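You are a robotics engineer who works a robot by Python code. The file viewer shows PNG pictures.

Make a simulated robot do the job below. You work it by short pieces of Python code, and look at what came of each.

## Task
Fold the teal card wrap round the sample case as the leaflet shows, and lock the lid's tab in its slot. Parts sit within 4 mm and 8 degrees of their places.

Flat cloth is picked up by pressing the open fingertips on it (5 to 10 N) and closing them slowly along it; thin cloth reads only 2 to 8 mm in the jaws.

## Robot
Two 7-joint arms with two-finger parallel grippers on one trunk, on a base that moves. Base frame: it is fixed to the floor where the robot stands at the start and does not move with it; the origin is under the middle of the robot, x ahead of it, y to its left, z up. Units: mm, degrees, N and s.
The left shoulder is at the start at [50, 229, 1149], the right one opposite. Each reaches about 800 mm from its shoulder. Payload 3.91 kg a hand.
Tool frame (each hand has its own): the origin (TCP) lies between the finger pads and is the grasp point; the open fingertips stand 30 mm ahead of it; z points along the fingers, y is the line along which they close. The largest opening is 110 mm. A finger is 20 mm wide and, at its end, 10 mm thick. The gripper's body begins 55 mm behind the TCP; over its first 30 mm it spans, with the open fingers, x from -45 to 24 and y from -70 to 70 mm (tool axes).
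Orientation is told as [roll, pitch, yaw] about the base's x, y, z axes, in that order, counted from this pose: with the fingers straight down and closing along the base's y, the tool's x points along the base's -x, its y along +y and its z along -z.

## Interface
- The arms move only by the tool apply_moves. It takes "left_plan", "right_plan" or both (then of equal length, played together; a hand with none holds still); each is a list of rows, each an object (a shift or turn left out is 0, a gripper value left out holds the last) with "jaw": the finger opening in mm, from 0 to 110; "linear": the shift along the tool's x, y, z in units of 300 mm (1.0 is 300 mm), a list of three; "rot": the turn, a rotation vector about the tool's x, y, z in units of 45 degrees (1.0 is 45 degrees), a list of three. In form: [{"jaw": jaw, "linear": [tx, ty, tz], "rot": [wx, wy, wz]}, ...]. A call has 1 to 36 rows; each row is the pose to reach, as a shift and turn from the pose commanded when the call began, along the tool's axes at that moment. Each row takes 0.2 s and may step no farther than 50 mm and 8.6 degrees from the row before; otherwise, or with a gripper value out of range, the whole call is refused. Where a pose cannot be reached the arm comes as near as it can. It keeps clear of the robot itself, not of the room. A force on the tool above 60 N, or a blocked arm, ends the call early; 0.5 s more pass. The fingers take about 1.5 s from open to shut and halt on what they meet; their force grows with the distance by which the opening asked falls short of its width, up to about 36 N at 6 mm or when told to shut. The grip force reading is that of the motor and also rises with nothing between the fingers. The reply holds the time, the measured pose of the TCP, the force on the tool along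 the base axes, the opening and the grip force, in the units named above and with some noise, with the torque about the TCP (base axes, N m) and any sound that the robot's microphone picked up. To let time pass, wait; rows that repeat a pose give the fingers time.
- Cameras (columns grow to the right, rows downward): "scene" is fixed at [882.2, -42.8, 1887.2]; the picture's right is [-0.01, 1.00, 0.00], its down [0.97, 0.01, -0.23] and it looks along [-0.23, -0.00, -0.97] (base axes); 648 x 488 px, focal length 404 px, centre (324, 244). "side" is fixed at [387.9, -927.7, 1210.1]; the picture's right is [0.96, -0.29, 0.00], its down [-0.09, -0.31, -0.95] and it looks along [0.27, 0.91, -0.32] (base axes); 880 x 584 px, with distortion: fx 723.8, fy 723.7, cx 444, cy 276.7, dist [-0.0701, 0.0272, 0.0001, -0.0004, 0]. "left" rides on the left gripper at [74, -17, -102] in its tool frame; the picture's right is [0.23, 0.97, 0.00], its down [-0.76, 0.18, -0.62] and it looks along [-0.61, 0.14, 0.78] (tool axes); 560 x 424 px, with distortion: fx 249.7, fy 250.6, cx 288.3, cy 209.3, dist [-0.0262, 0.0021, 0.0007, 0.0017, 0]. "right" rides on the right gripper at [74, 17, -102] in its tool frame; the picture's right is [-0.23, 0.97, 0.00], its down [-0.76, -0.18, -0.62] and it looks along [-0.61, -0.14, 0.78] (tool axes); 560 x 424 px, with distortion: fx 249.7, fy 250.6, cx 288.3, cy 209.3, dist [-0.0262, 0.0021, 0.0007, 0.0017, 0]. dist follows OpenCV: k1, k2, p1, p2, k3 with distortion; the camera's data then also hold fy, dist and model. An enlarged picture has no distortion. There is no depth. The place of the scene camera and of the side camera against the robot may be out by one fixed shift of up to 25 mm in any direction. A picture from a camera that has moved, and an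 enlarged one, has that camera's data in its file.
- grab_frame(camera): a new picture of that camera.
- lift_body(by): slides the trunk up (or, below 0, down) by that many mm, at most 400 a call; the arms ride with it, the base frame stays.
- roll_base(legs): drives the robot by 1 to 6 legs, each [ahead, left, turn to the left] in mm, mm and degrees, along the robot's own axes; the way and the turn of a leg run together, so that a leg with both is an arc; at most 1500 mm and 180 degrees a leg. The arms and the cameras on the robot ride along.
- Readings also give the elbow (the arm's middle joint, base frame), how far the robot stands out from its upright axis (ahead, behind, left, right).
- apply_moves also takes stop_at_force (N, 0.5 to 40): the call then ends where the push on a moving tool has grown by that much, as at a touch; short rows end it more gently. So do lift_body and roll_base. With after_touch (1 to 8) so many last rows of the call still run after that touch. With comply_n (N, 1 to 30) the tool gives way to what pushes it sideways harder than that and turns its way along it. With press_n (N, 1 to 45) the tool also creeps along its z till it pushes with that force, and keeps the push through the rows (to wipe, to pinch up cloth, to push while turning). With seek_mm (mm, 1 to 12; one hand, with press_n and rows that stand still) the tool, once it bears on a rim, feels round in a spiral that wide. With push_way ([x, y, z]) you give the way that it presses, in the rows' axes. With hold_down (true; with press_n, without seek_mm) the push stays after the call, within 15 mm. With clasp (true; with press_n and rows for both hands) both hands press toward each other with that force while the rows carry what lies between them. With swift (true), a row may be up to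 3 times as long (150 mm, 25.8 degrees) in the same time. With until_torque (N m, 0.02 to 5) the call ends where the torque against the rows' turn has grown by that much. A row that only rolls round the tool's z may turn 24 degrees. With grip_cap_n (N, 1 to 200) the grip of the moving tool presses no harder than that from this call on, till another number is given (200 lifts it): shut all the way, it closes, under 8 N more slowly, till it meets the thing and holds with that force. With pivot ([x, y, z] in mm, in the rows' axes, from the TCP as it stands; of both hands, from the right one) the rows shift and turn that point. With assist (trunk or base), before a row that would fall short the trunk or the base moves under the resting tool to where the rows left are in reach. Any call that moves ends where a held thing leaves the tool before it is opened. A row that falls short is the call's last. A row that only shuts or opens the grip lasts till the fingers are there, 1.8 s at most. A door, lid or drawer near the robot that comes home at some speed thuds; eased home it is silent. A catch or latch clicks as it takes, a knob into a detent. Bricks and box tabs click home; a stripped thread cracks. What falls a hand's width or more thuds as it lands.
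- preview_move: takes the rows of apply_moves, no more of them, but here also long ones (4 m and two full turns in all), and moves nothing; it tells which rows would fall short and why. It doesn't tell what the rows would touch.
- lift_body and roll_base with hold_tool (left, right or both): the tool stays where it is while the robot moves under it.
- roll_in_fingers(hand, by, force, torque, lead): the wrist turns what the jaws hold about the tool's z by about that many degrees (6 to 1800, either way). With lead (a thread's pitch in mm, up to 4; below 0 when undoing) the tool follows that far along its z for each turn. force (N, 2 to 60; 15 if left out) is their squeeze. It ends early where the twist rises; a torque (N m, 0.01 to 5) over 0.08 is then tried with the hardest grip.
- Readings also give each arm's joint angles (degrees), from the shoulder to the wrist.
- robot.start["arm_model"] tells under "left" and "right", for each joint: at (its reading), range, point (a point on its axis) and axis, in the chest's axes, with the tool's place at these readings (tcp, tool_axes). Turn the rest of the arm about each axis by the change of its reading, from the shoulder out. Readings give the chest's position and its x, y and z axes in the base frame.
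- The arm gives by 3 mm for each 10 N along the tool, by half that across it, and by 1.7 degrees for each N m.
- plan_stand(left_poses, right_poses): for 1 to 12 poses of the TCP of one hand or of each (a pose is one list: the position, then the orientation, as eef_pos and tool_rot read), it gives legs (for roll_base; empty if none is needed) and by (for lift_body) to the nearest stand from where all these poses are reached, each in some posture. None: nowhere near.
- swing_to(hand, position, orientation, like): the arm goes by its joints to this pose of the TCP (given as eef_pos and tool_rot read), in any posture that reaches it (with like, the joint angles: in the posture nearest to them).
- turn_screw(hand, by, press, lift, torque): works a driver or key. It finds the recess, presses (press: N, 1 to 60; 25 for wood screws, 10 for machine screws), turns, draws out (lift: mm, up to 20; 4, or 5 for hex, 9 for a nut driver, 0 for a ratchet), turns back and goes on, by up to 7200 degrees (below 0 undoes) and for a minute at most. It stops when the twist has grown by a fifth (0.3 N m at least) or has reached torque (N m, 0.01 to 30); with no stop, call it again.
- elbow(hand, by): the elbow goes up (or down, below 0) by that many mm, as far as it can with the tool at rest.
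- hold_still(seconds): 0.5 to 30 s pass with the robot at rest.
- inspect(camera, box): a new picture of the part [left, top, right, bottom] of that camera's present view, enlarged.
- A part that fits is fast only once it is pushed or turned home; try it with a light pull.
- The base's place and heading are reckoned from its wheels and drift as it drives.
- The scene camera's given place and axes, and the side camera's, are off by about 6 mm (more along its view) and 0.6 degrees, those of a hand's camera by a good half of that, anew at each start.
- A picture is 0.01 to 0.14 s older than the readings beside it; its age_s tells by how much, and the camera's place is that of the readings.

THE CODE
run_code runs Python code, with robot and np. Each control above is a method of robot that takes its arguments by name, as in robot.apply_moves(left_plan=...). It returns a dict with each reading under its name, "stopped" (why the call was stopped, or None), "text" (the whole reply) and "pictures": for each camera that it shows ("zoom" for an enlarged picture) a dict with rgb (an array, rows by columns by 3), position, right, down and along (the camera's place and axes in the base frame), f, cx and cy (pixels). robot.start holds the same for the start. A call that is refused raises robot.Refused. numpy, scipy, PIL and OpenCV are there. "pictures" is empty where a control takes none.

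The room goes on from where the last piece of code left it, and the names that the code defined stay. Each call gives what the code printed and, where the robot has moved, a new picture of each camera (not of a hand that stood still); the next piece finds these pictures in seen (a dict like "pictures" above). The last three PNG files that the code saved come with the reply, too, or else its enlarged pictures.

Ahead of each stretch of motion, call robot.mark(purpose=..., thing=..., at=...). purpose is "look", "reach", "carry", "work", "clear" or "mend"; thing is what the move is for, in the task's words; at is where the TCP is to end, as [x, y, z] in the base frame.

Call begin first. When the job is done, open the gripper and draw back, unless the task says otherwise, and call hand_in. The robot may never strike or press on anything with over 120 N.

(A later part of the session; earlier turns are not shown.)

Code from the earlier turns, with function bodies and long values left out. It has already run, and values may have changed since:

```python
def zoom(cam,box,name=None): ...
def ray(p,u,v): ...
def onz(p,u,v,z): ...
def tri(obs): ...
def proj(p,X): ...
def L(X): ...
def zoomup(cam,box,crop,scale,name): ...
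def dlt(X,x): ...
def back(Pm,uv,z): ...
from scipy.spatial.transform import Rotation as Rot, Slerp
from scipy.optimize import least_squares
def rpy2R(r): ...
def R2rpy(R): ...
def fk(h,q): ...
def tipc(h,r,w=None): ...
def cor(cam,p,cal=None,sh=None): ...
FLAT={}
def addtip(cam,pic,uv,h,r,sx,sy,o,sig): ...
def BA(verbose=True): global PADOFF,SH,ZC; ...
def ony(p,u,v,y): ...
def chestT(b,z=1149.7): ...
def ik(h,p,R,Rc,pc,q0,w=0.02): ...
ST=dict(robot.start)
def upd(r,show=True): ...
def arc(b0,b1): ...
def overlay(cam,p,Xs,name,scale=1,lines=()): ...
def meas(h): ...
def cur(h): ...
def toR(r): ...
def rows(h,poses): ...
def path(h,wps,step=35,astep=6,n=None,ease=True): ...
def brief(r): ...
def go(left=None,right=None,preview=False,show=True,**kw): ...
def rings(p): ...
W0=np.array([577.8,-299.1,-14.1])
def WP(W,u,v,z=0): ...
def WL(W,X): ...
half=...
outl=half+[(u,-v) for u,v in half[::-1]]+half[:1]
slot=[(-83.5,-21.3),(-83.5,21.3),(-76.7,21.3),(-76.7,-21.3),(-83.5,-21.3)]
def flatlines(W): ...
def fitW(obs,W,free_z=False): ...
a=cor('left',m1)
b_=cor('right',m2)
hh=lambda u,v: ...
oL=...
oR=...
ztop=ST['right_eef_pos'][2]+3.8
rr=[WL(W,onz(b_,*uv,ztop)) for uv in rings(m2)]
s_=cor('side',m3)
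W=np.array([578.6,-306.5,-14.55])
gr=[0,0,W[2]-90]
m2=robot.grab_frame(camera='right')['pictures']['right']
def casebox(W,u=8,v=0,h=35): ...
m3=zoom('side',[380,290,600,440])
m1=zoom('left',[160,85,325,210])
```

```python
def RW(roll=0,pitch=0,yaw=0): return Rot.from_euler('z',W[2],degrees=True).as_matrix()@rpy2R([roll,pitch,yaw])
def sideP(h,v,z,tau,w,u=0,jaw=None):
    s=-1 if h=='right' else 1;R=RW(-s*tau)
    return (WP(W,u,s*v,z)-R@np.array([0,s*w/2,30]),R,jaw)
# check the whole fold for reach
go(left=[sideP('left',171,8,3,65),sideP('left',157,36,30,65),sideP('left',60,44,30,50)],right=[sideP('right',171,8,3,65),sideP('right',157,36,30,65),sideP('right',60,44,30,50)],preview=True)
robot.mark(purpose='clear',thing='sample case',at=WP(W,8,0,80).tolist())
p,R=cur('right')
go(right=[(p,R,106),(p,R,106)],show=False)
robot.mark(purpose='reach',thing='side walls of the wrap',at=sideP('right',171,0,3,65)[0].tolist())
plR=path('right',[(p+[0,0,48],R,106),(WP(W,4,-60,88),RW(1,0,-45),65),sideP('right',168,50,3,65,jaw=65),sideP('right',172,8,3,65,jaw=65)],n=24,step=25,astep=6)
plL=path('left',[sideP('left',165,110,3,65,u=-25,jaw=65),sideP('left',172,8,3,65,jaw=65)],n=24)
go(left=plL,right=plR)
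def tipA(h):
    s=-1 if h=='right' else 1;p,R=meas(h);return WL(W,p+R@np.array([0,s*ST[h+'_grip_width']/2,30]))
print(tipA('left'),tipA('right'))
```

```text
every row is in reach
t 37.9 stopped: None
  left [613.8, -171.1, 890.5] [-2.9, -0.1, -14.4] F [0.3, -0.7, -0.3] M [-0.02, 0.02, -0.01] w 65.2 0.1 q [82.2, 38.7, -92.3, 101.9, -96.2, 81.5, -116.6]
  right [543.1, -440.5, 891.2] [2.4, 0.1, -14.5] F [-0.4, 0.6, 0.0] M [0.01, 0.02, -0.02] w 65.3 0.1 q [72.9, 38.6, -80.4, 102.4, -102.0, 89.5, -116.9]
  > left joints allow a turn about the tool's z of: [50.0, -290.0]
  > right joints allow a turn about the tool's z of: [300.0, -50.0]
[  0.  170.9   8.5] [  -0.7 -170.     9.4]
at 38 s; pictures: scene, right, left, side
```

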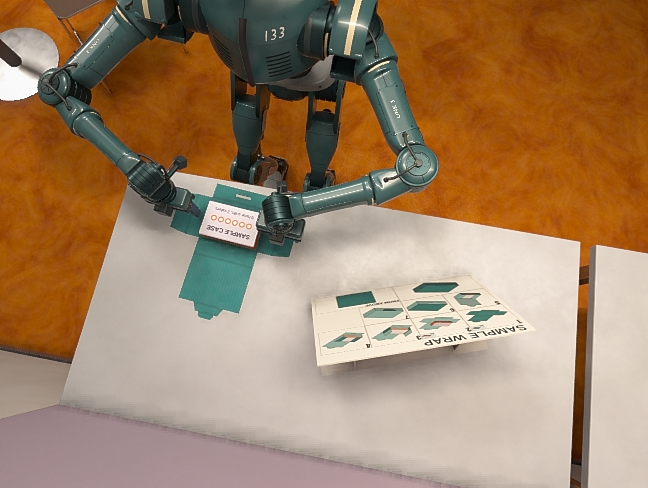

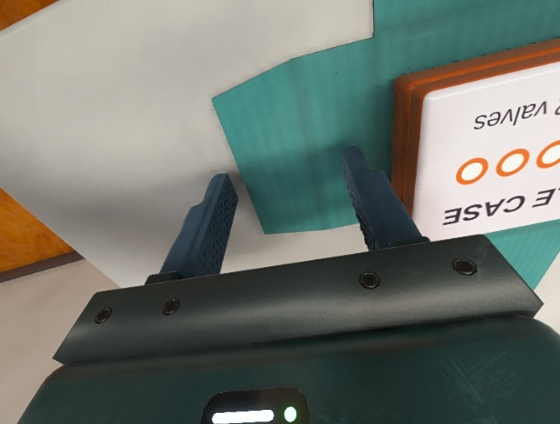

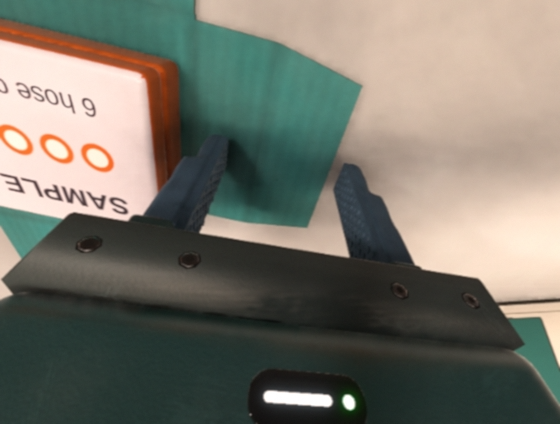

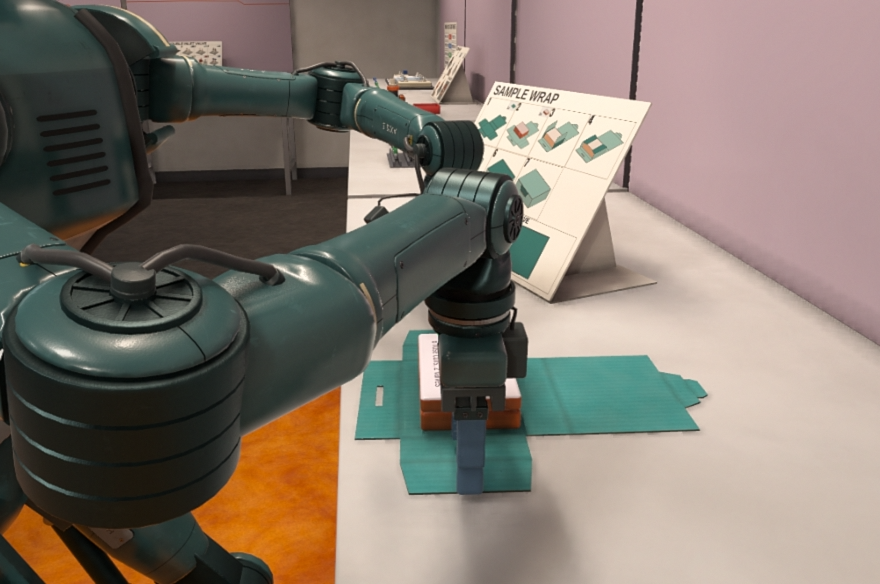

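```python
m1=zoom('left',[120,0,440,242]);overlay('left',m1,flatlines(W)[0]+casebox(W)+list(tipc('left',ST).values()),'a.png',2)
m2=zoom('right',[170,10,490,252]);overlay('right',m2,flatlines(W)[0]+casebox(W)+list(tipc('right',ST).values()),'b.png',2)
```

```text
at 38 s; pictures: a.png, b.png
```

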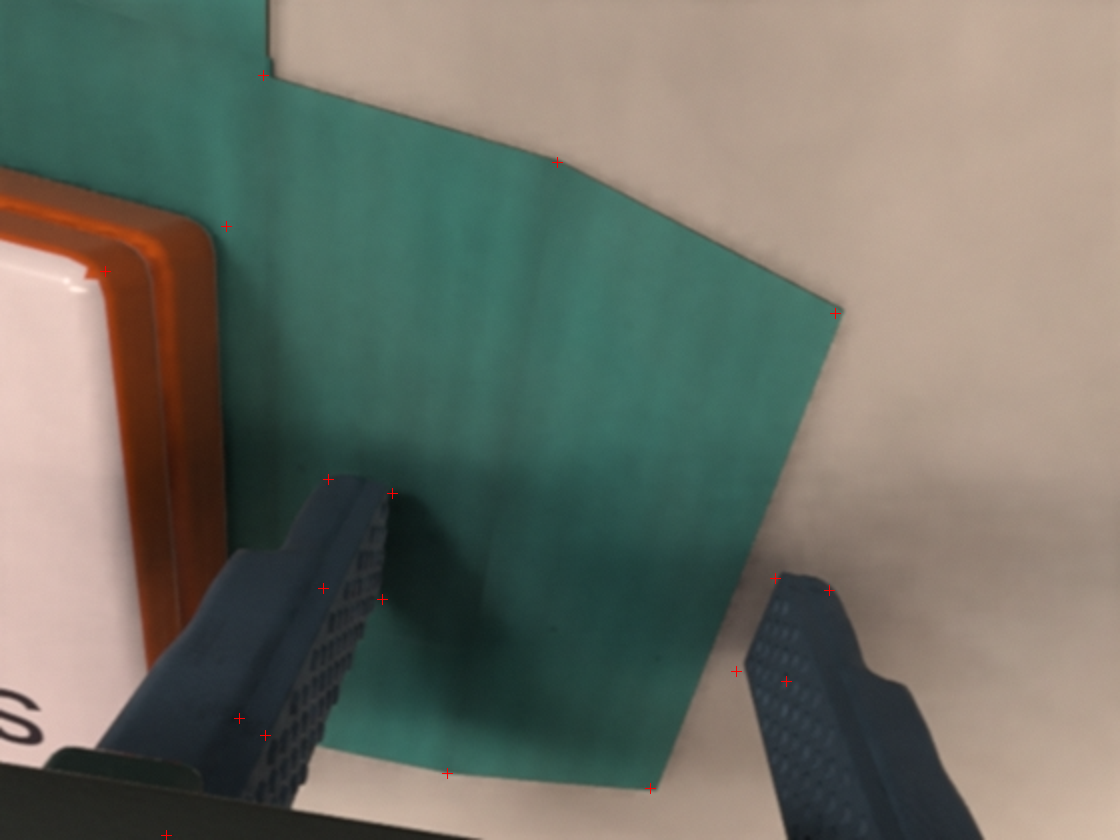

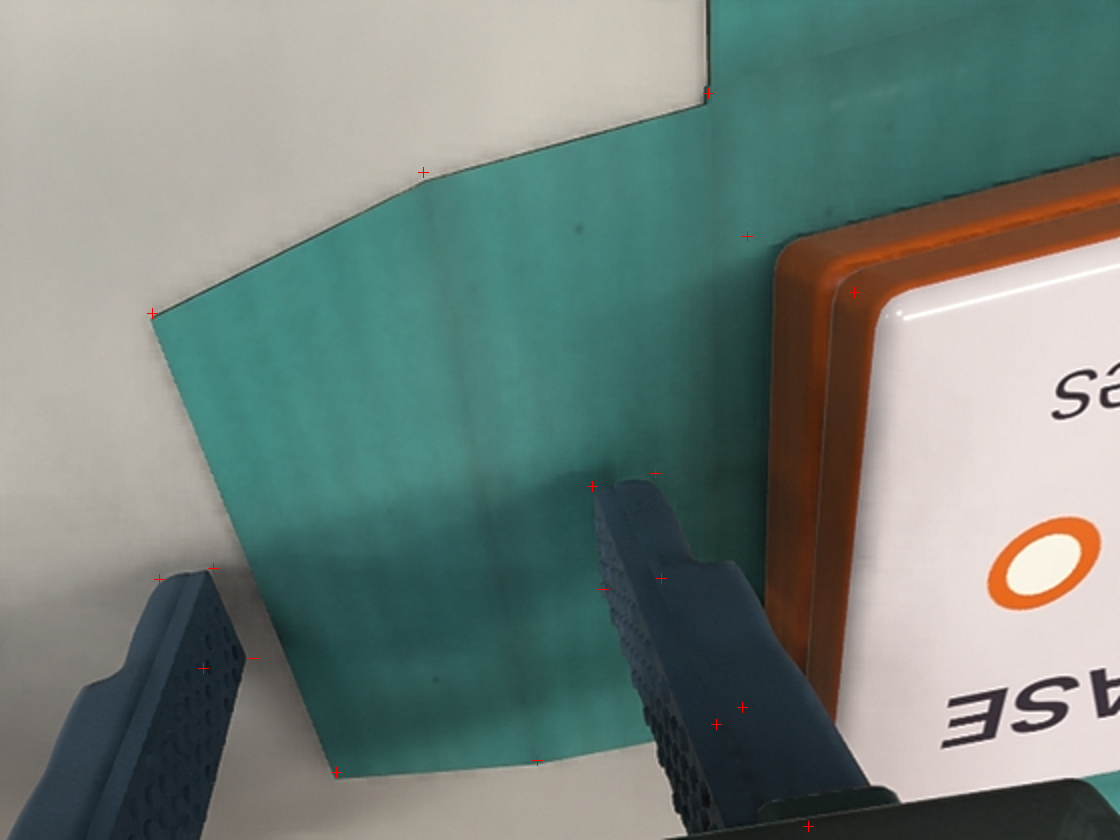

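```python
go(left=[sideP('left',171.5,4,3.2,65)]+[sideP('left',171-0.2*i,4,3.2,65) for i in range(5)],right=[sideP('right',171.5,4,3.6,65)]+[sideP('right',171-0.2*i,4,3.6,65) for i in range(5)],press_n=2.5)
print(tipA('left'),tipA('right'))
zoom('right',[175,140,295,231],'a.png');zoom('left',[280,135,400,226],'b.png');zoom('side',[395,420,541,517],'c.png')
```

```text
t 39.3 stopped: None
  left [613.5, -173.3, 882.2] [-2.8, -0.2, -14.3] F [-0.3, -0.9, 5.0] M [0.18, 0.0, -0.03] w 65.2 0.2 q [81.4, 38.1, -92.8, 101.4, -97.1, 80.8, -116.5]
  right [543.1, -438.8, 881.9] [3.2, 0.2, -14.5] F [0.5, 0.0, 1.6] M [-0.09, 0.0, 0.0] w 65.3 0.1 q [71.9, 38.6, -80.6, 102.1, -102.6, 88.2, -117.3]
  > left joints allow a turn about the tool's z of: [50.0, -290.0]
  > right joints allow a turn about the tool's z of: [300.0, -50.0]
[  0.3 168.8   0.2] [  -1.2 -167.9   -0.3]
at 39 s; pictures: scene, right, left, side, a.png, b.png, c.png
```

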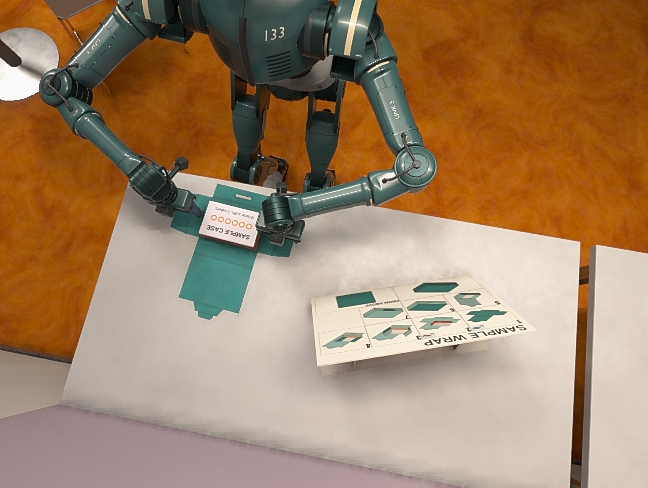

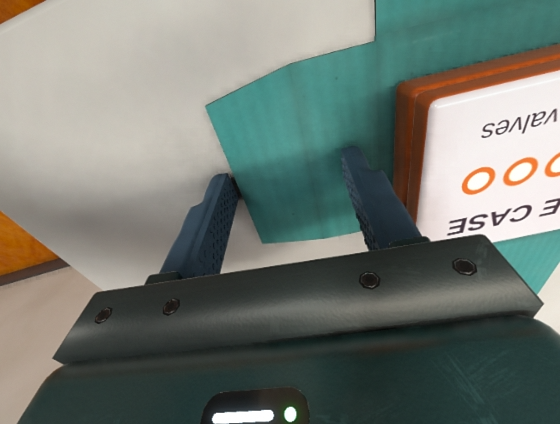

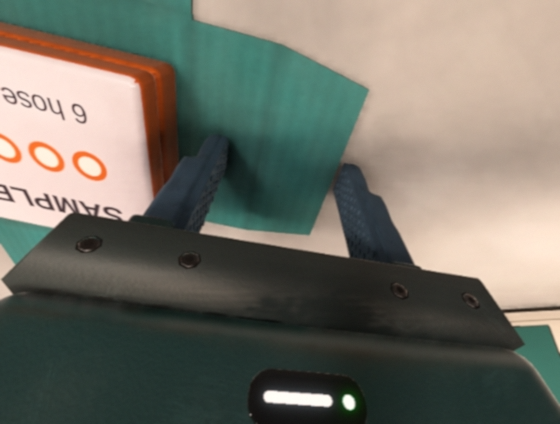

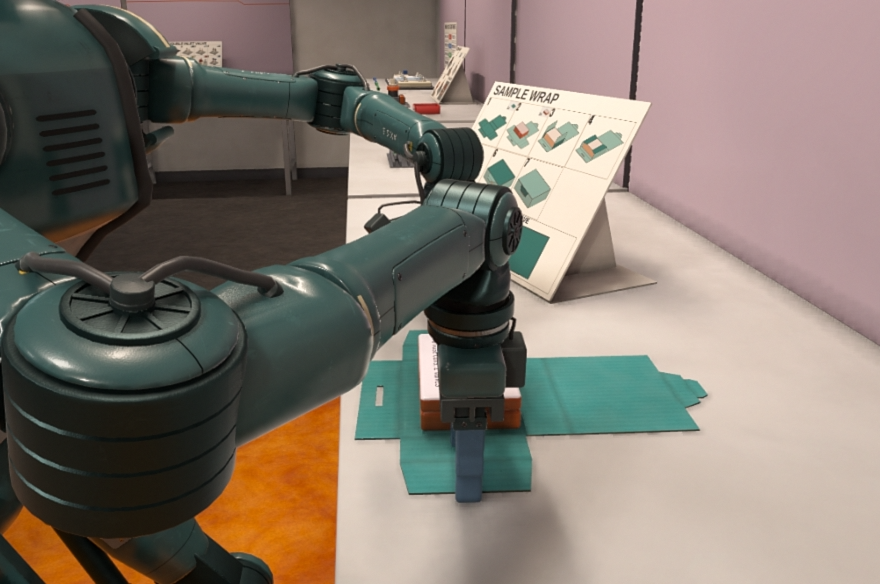

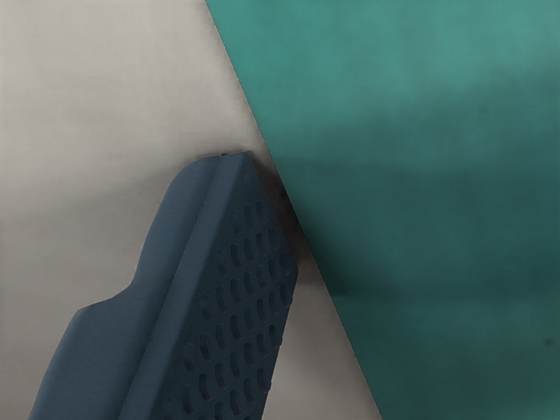

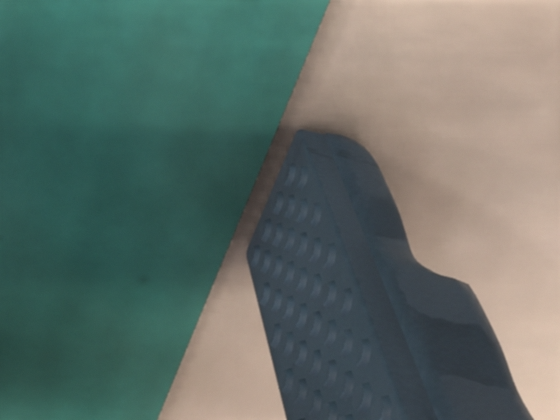

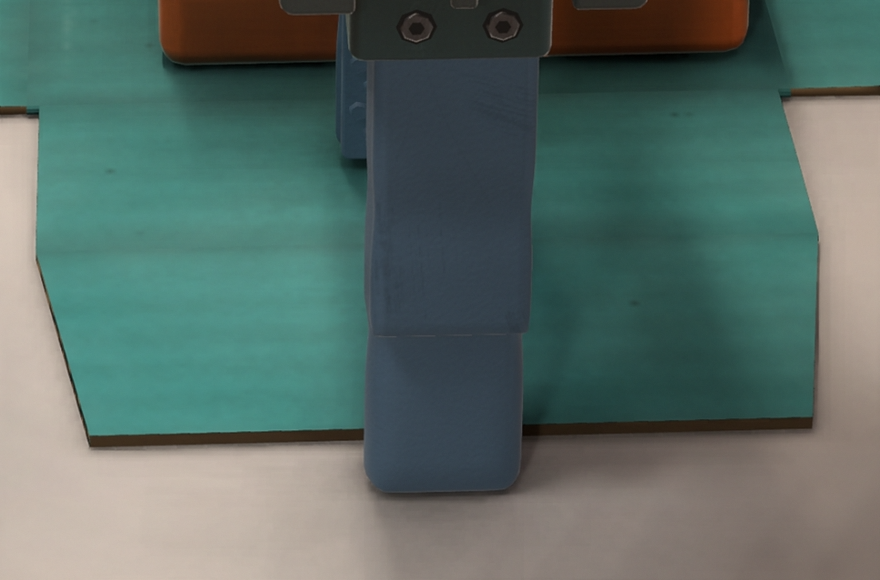

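```python
ZC=851.6
def dW(du,dv,dz): return Rot.from_euler('z',W[2],degrees=True).apply([du,dv,dz])
def rel(h,ds):
    p,R=cur(h);return [(p+dW(*d),R) for d in ds]
def FW(h): return Rot.from_euler('z',-W[2],degrees=True).apply(ST[h+'_wrist_force'])
robot.mark(purpose='work',thing='side walls of the wrap',at=sideP('right',80,45,30,50)[0].tolist())
go(left=rel('left',[(0,-1.1*i,0.4) for i in (1,2,3,4)]),right=rel('right',[(0,1.1*i,0) for i in (1,2,3,4)]))
print(tipA('left'),tipA('right'),FW('left'),FW('right'))
zoom('right',[175,140,295,231],'a.png');zoom('left',[280,135,400,226],'b.png');zoom('side',[395,420,541,517],'c.png')
```

```text
t 40.3 stopped: None
  left [612.1, -174.6, 881.4] [-2.4, -0.2, -14.2] F [1.4, 4.4, 2.4] M [0.27, -0.06, -0.09] w 65.9 2.1 q [81.5, 37.5, -92.8, 101.2, -97.3, 81.2, -116.0]
  right [544.5, -436.1, 881.7] [2.6, 0.3, -14.7] F [-2.1, -3.7, 2.0] M [-0.24, 0.04, -0.04] w 65.5 1.6 q [72.0, 37.9, -80.8, 101.7, -102.8, 88.6, -116.8]
  > left joints allow a turn about the tool's z of: [50.0, -290.0]
  > right joints allow a turn about the tool's z of: [300.0, -50.0]
[ -0.8 167.8  -1.6] [  -0.7 -165.4   -1.4] [0.2 4.6 2.4] [-1.1 -4.1  2. ]
at 40 s; pictures: scene, side, a.png, b.png, c.png
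```

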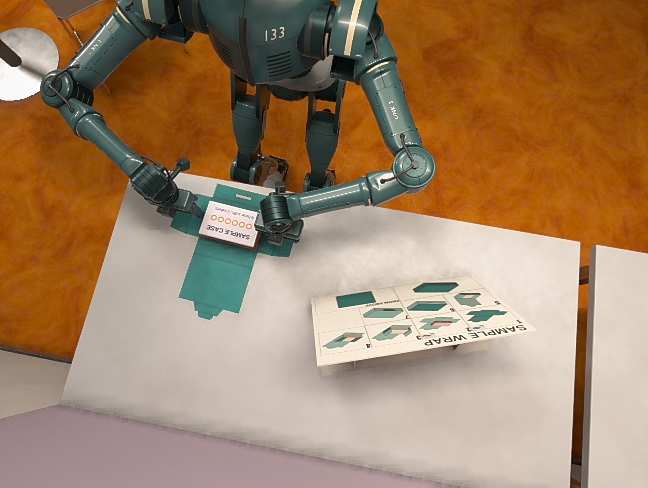

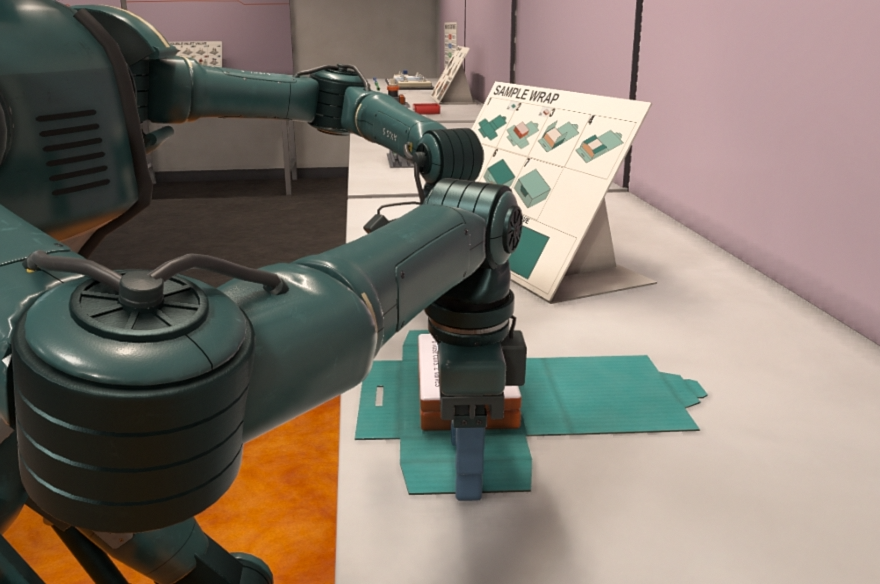

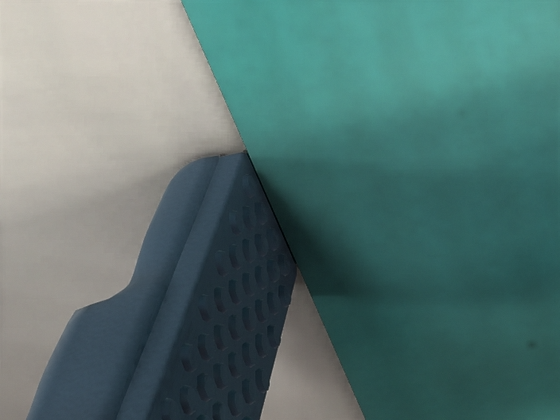

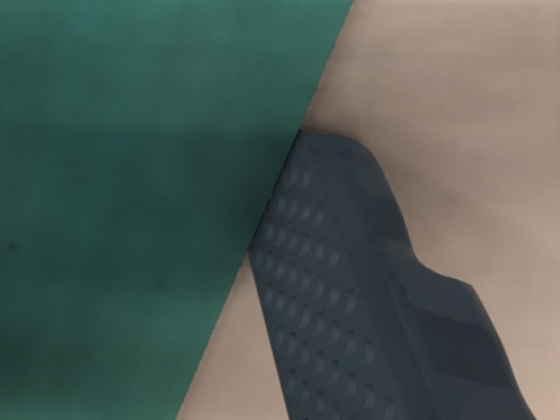

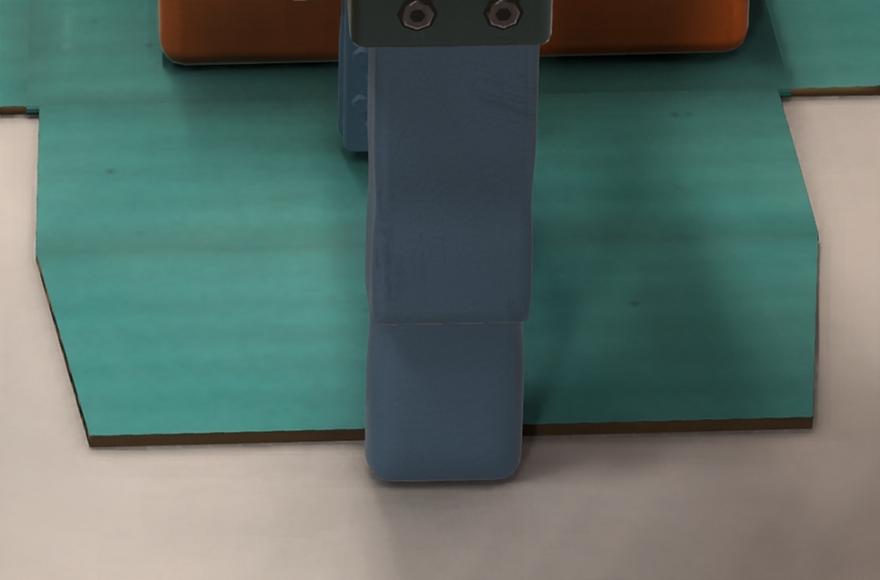

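```python
prof=[(0.6,0.7),(0.9,3),(1.3,6),(2.0,10),(3.3,15),(5.1,20)]
go(left=rel('left',[(0,-a,z) for a,z in prof]),right=rel('right',[(0,a,z) for a,z in prof]))
print(tipA('left'),tipA('right'),FW('left'),FW('right'))
zoom('side',[380,390,556,517],'c.png')
```

```text
t 41.9 stopped: None
  left [611.9, -180.5, 900.4] [-3.0, -0.1, -14.3] F [-0.1, -0.1, -0.7] M [0.0, -0.01, 0.0] w 65.4 0.0 q [83.1, 37.0, -91.5, 101.8, -95.4, 82.8, -115.2]
  right [544.6, -430.1, 901.9] [3.2, 0.2, -14.5] F [0.3, 0.2, -0.6] M [-0.01, -0.01, 0.0] w 65.1 0.0 q [73.8, 37.2, -79.5, 102.4, -100.9, 90.4, -115.9]
  > left joints allow a turn about the tool's z of: [50.0, -290.0]
  > right joints allow a turn about the tool's z of: [290.0, -50.0]
[  0.5 161.4  17.1] [  -1.9 -159.    18.5] [-0.1 -0.1 -0.7] [ 0.2  0.3 -0.6]
at 42 s; pictures: scene, right, left, side, c.png
```

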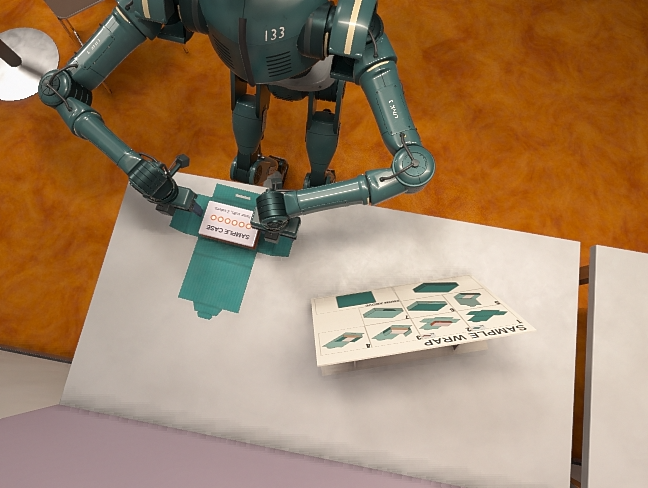

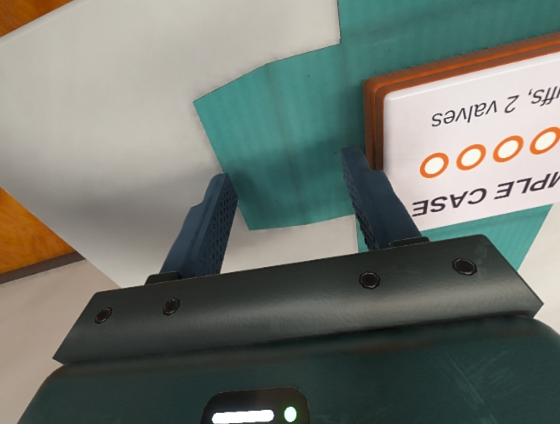

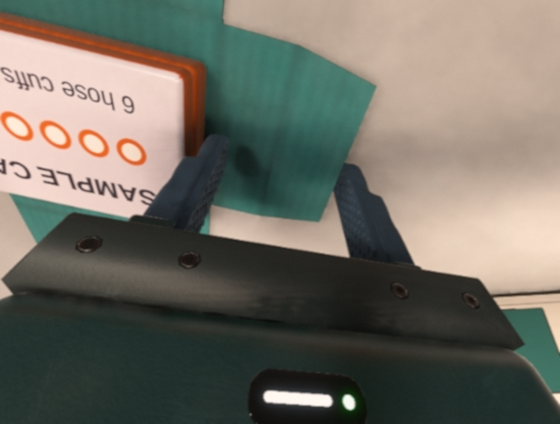

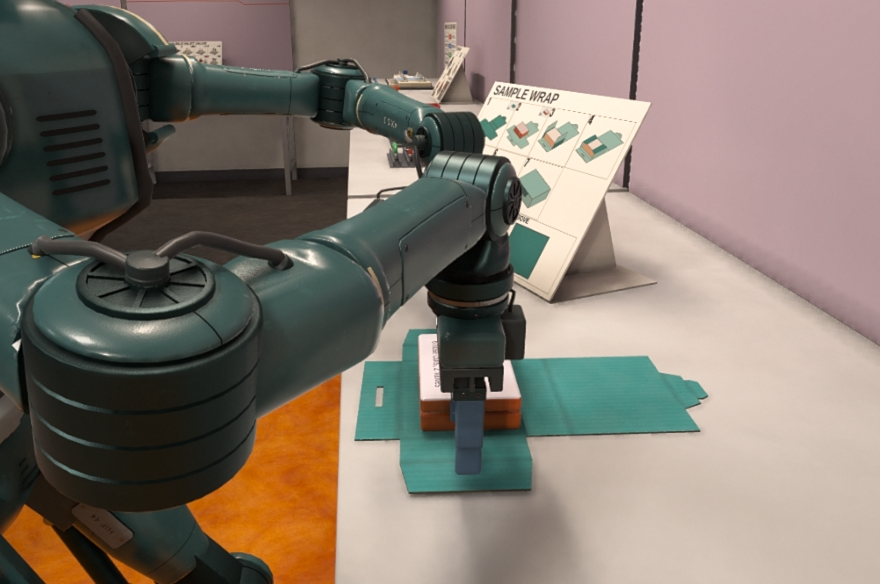

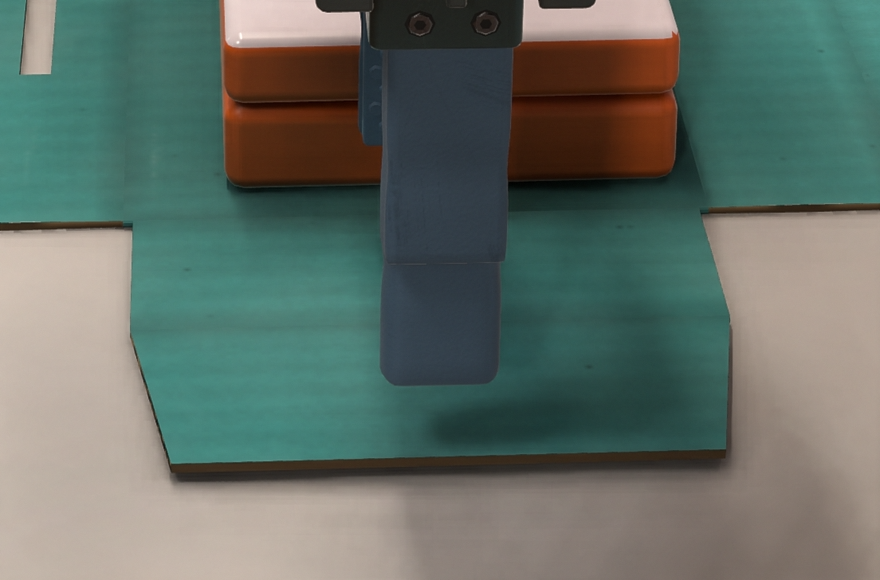

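```python
m1=zoom('left',[120,0,440,242]);overlay('left',m1,flatlines(W)[0],'a.png',2)
m2=zoom('right',[170,10,490,252]);overlay('right',m2,flatlines(W)[0],'b.png',2)
m3=zoom('side',[345,310,720,510]);overlay('side',m3,[p-[0,0,1.2] for p in flatlines(W0)[0]],'c.png',2)
```

```text
at 42 s; pictures: a.png, b.png, c.png
```

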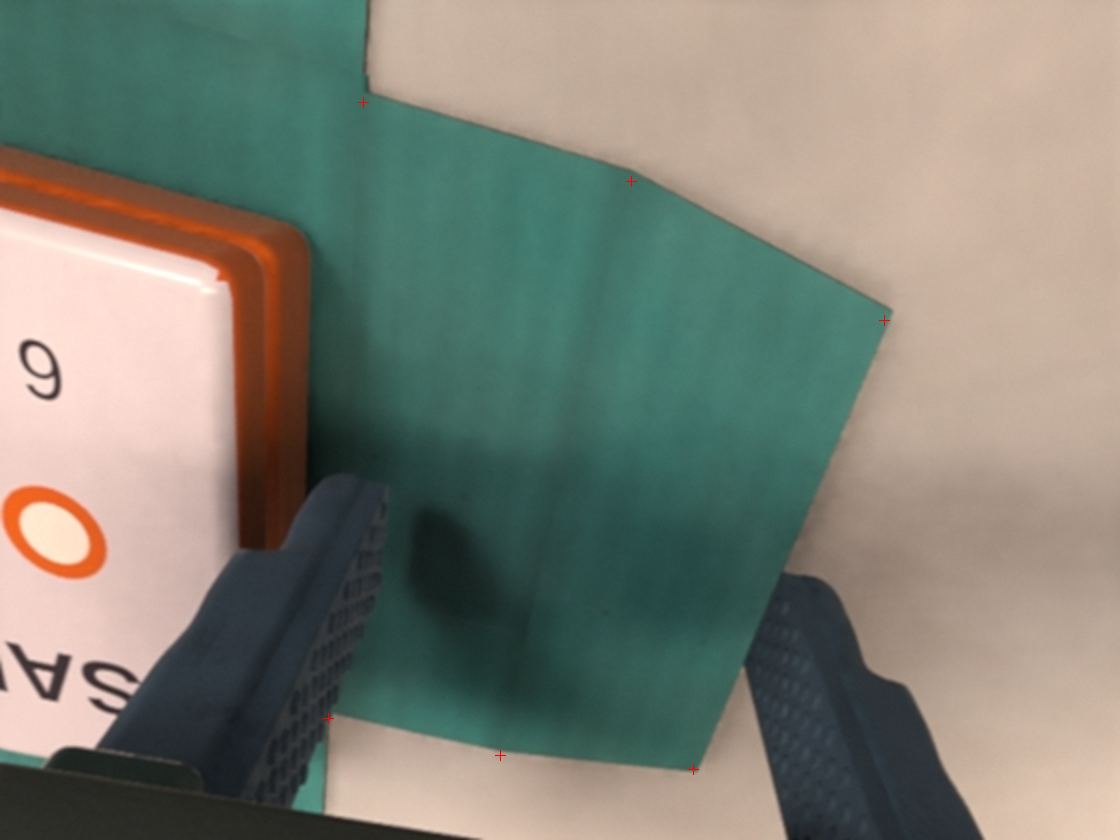

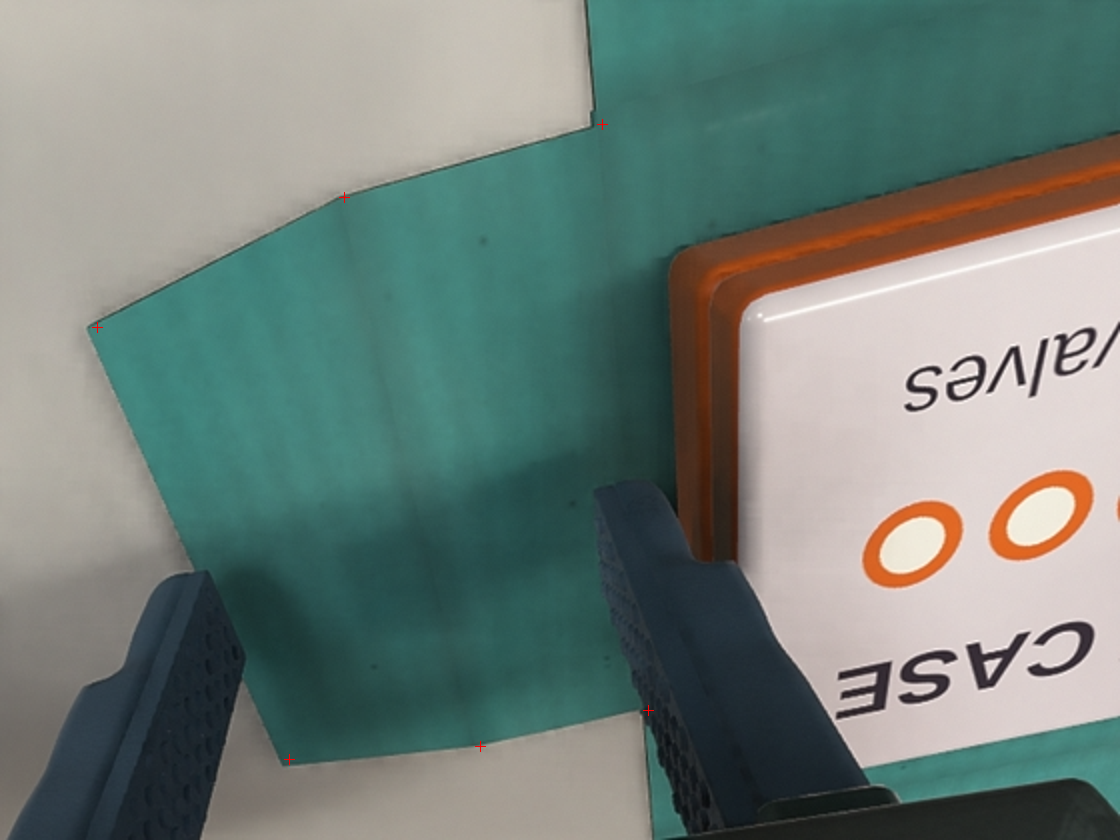

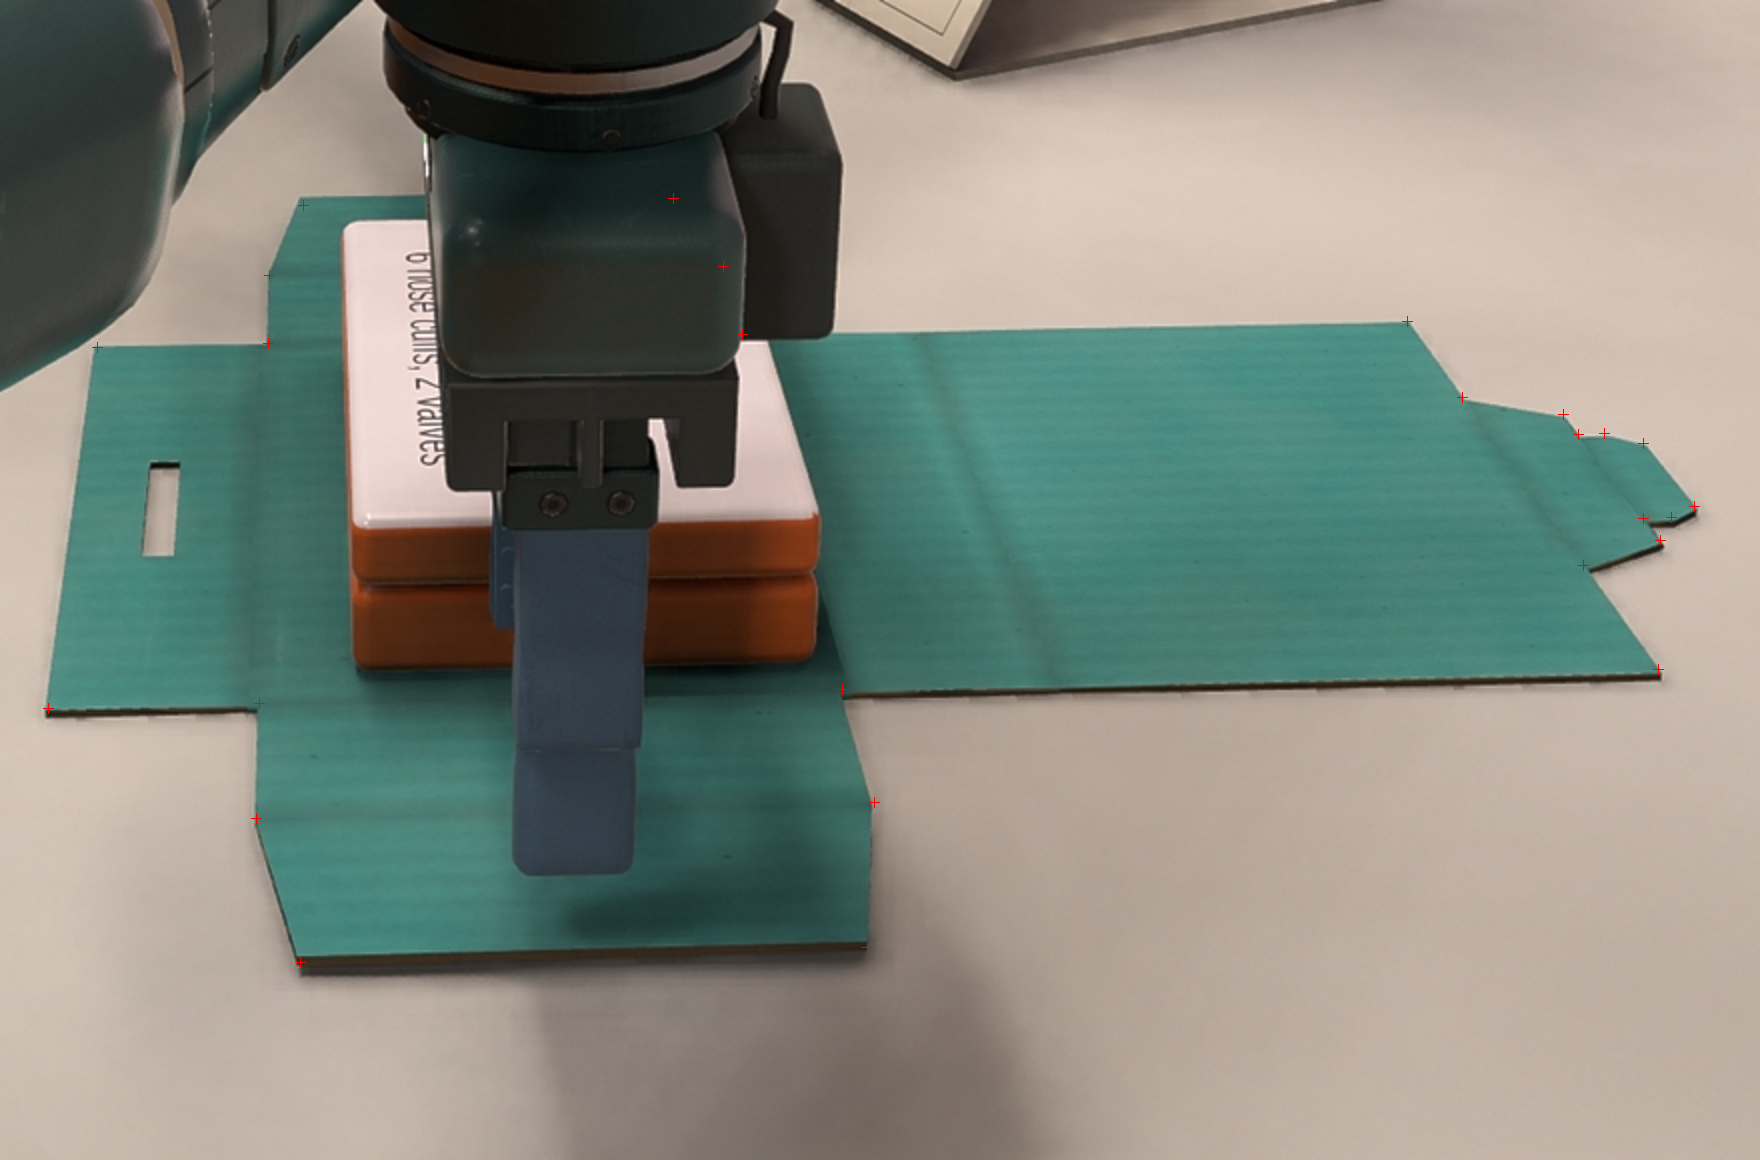

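```python
robot.mark(purpose='mend',thing='side walls of the wrap',at=sideP('right',166,-1,6,65)[0].tolist())
plL=path('left',[sideP('left',170,10,6,65),sideP('left',170.5,1,6,65)],n=5)
plR=path('right',[sideP('right',170,10,6,65),sideP('right',170.5,1,6,65)],n=5)
go(left=plL,right=plR,show=False);print(tipA('left'),tipA('right'),FW('left'),FW('right'))
tl,tr=tipA('left'),tipA('right')
dl=tl[1]-165.2;dr=-164.3-tr[1]
go(left=rel('left',[(0,-dl*f,0) for f in (.1,.3,.55,.8,1)]),right=rel('right',[(0,dr*f,0) for f in (.1,.3,.55,.8,1)]),press_n=1.5)
print(tipA('left'),tipA('right'),FW('left'),FW('right'))
zoom('right',[175,140,295,231],'a.png');zoom('left',[280,135,400,226],'b.png');zoom('side',[395,420,541,517],'c.png')
```

```text
[ -0.6 170.8  -0.9] [   1.1 -171.3    0. ] [0.3 0.1 0.9] [0.4 0.2 0.1]
t 44.6 stopped: None
  left [612.8, -173.4, 884.1] [-6.1, 0.1, -14.5] F [0.0, 1.8, 1.1] M [0.1, 0.01, 0.0] w 65.7 1.1 q [80.5, 39.7, -91.2, 101.9, -95.8, 79.1, -118.1]
  right [545.8, -438.7, 884.5] [5.7, 0.1, -14.7] F [0.2, -4.2, 0.3] M [-0.13, 0.05, -0.03] w 65.4 2.3 q [71.2, 39.6, -79.3, 102.2, -101.5, 86.5, -118.4]
  > left joints allow a turn about the tool's z of: [50.0, -290.0]
  > right joints allow a turn about the tool's z of: [300.0, -50.0]
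[ -0.4 166.9  -0.8] [   1.3 -165.8   -0.2] [-0.5  1.7  1.1] [ 1.2 -4.   0.3]
at 45 s; pictures: scene, right, left, side, a.png, b.png, c.png
```

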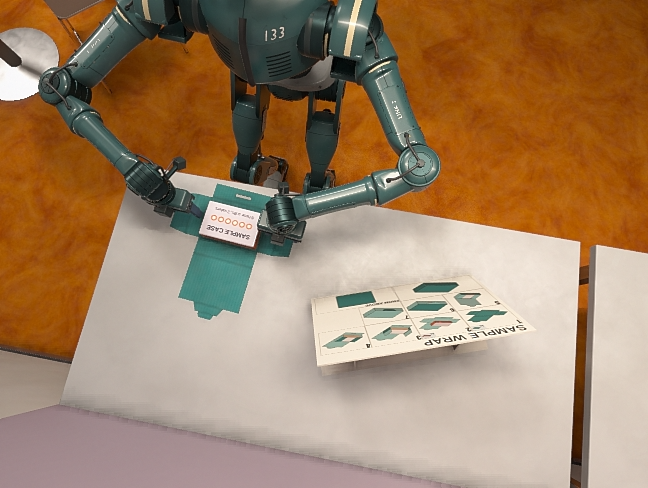

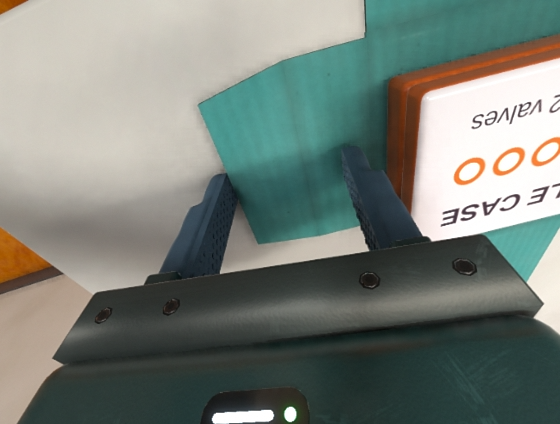

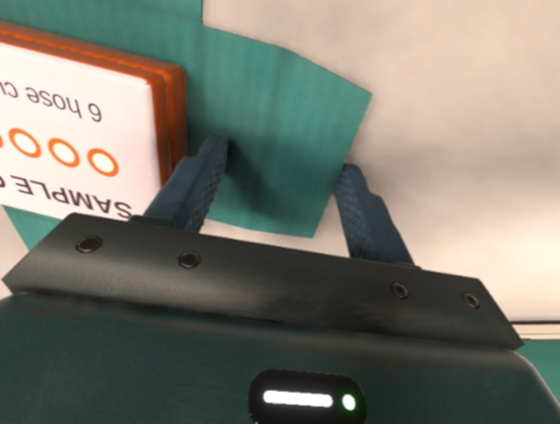

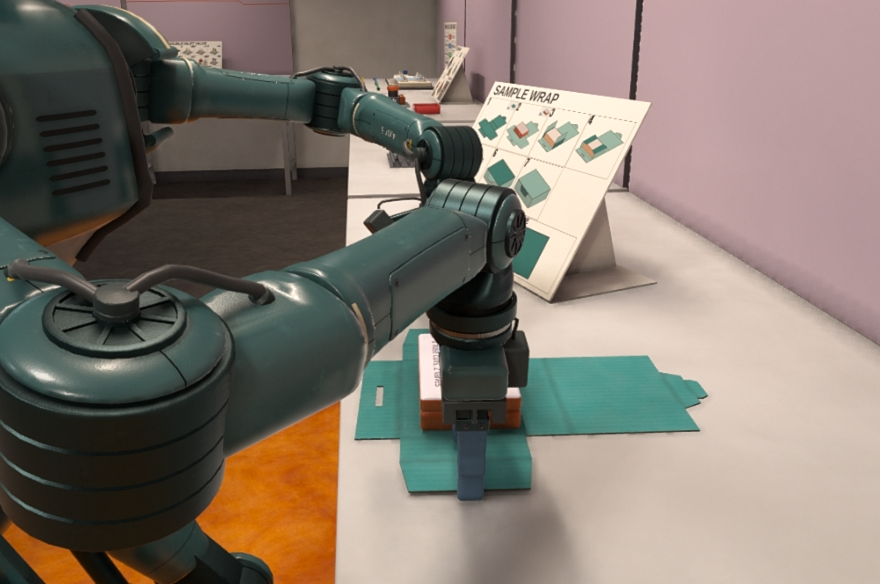

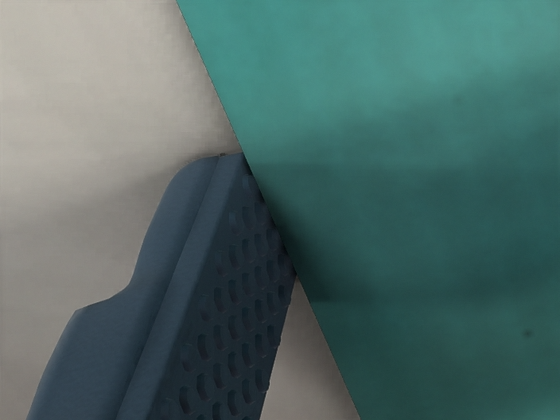

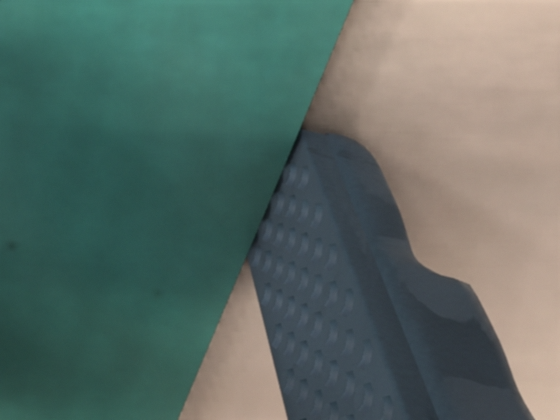

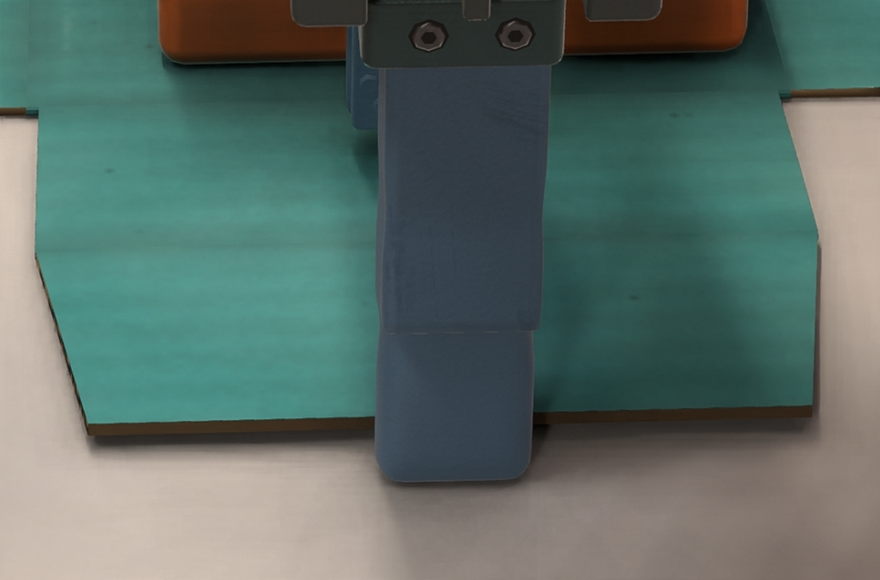

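```python
def relside(h,prof,w=65):
    s=-1 if h=='right' else 1;p,R=cur(h);t=p+R@np.array([0,s*w/2,30]);out=[]
    for a,z,dt in prof:
        R2=Rot.from_rotvec(dW(1,0,0)*np.radians(-s*dt)).as_matrix()@R
        out.append((t+dW(0,-s*a,z)-R2@np.array([0,s*w/2,30]),R2))
    return out
robot.mark(purpose='work',thing='side walls of the wrap',at=sideP('right',80,45,30,50)[0].tolist())
prof=[(0.7,1,0.5),(1.1,4,2.5),(1.9,8,5),(3.2,12,8)]
go(left=relside('left',prof),right=relside('right',prof))
print(tipA('left'),tipA('right'),FW('left'),FW('right'))
zoom('right',[175,140,295,231],'a.png');zoom('left',[280,135,400,226],'b.png');zoom('side',[395,410,541,507],'c.png')
```

```text
t 46.0 stopped: None
  left [613.8, -170.1, 900.1] [-13.9, 0.1, -14.6] F [1.4, 5.7, 0.1] M [0.24, -0.1, 0.0] w 66.3 3.2 q [79.1, 44.2, -87.5, 103.2, -91.3, 75.0, -122.6]
  right [545.5, -441.6, 899.7] [13.5, -0.1, -14.8] F [-1.1, -6.1, 0.5] M [-0.25, 0.01, 0.04] w 65.8 2.7 q [69.8, 43.7, -75.5, 103.8, -97.0, 82.2, -121.7]
  > left joints allow a turn about the tool's z of: [50.0, -290.0]
  > right joints allow a turn about the tool's z of: [300.0, -50.0]
[ -0.2 165.8  11.4] [   1.9 -164.1   11.2] [-0.1  5.9  0.1] [ 0.5 -6.2  0.5]
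at 46 s; pictures: scene, right, left, side, a.png, b.png, c.png
```

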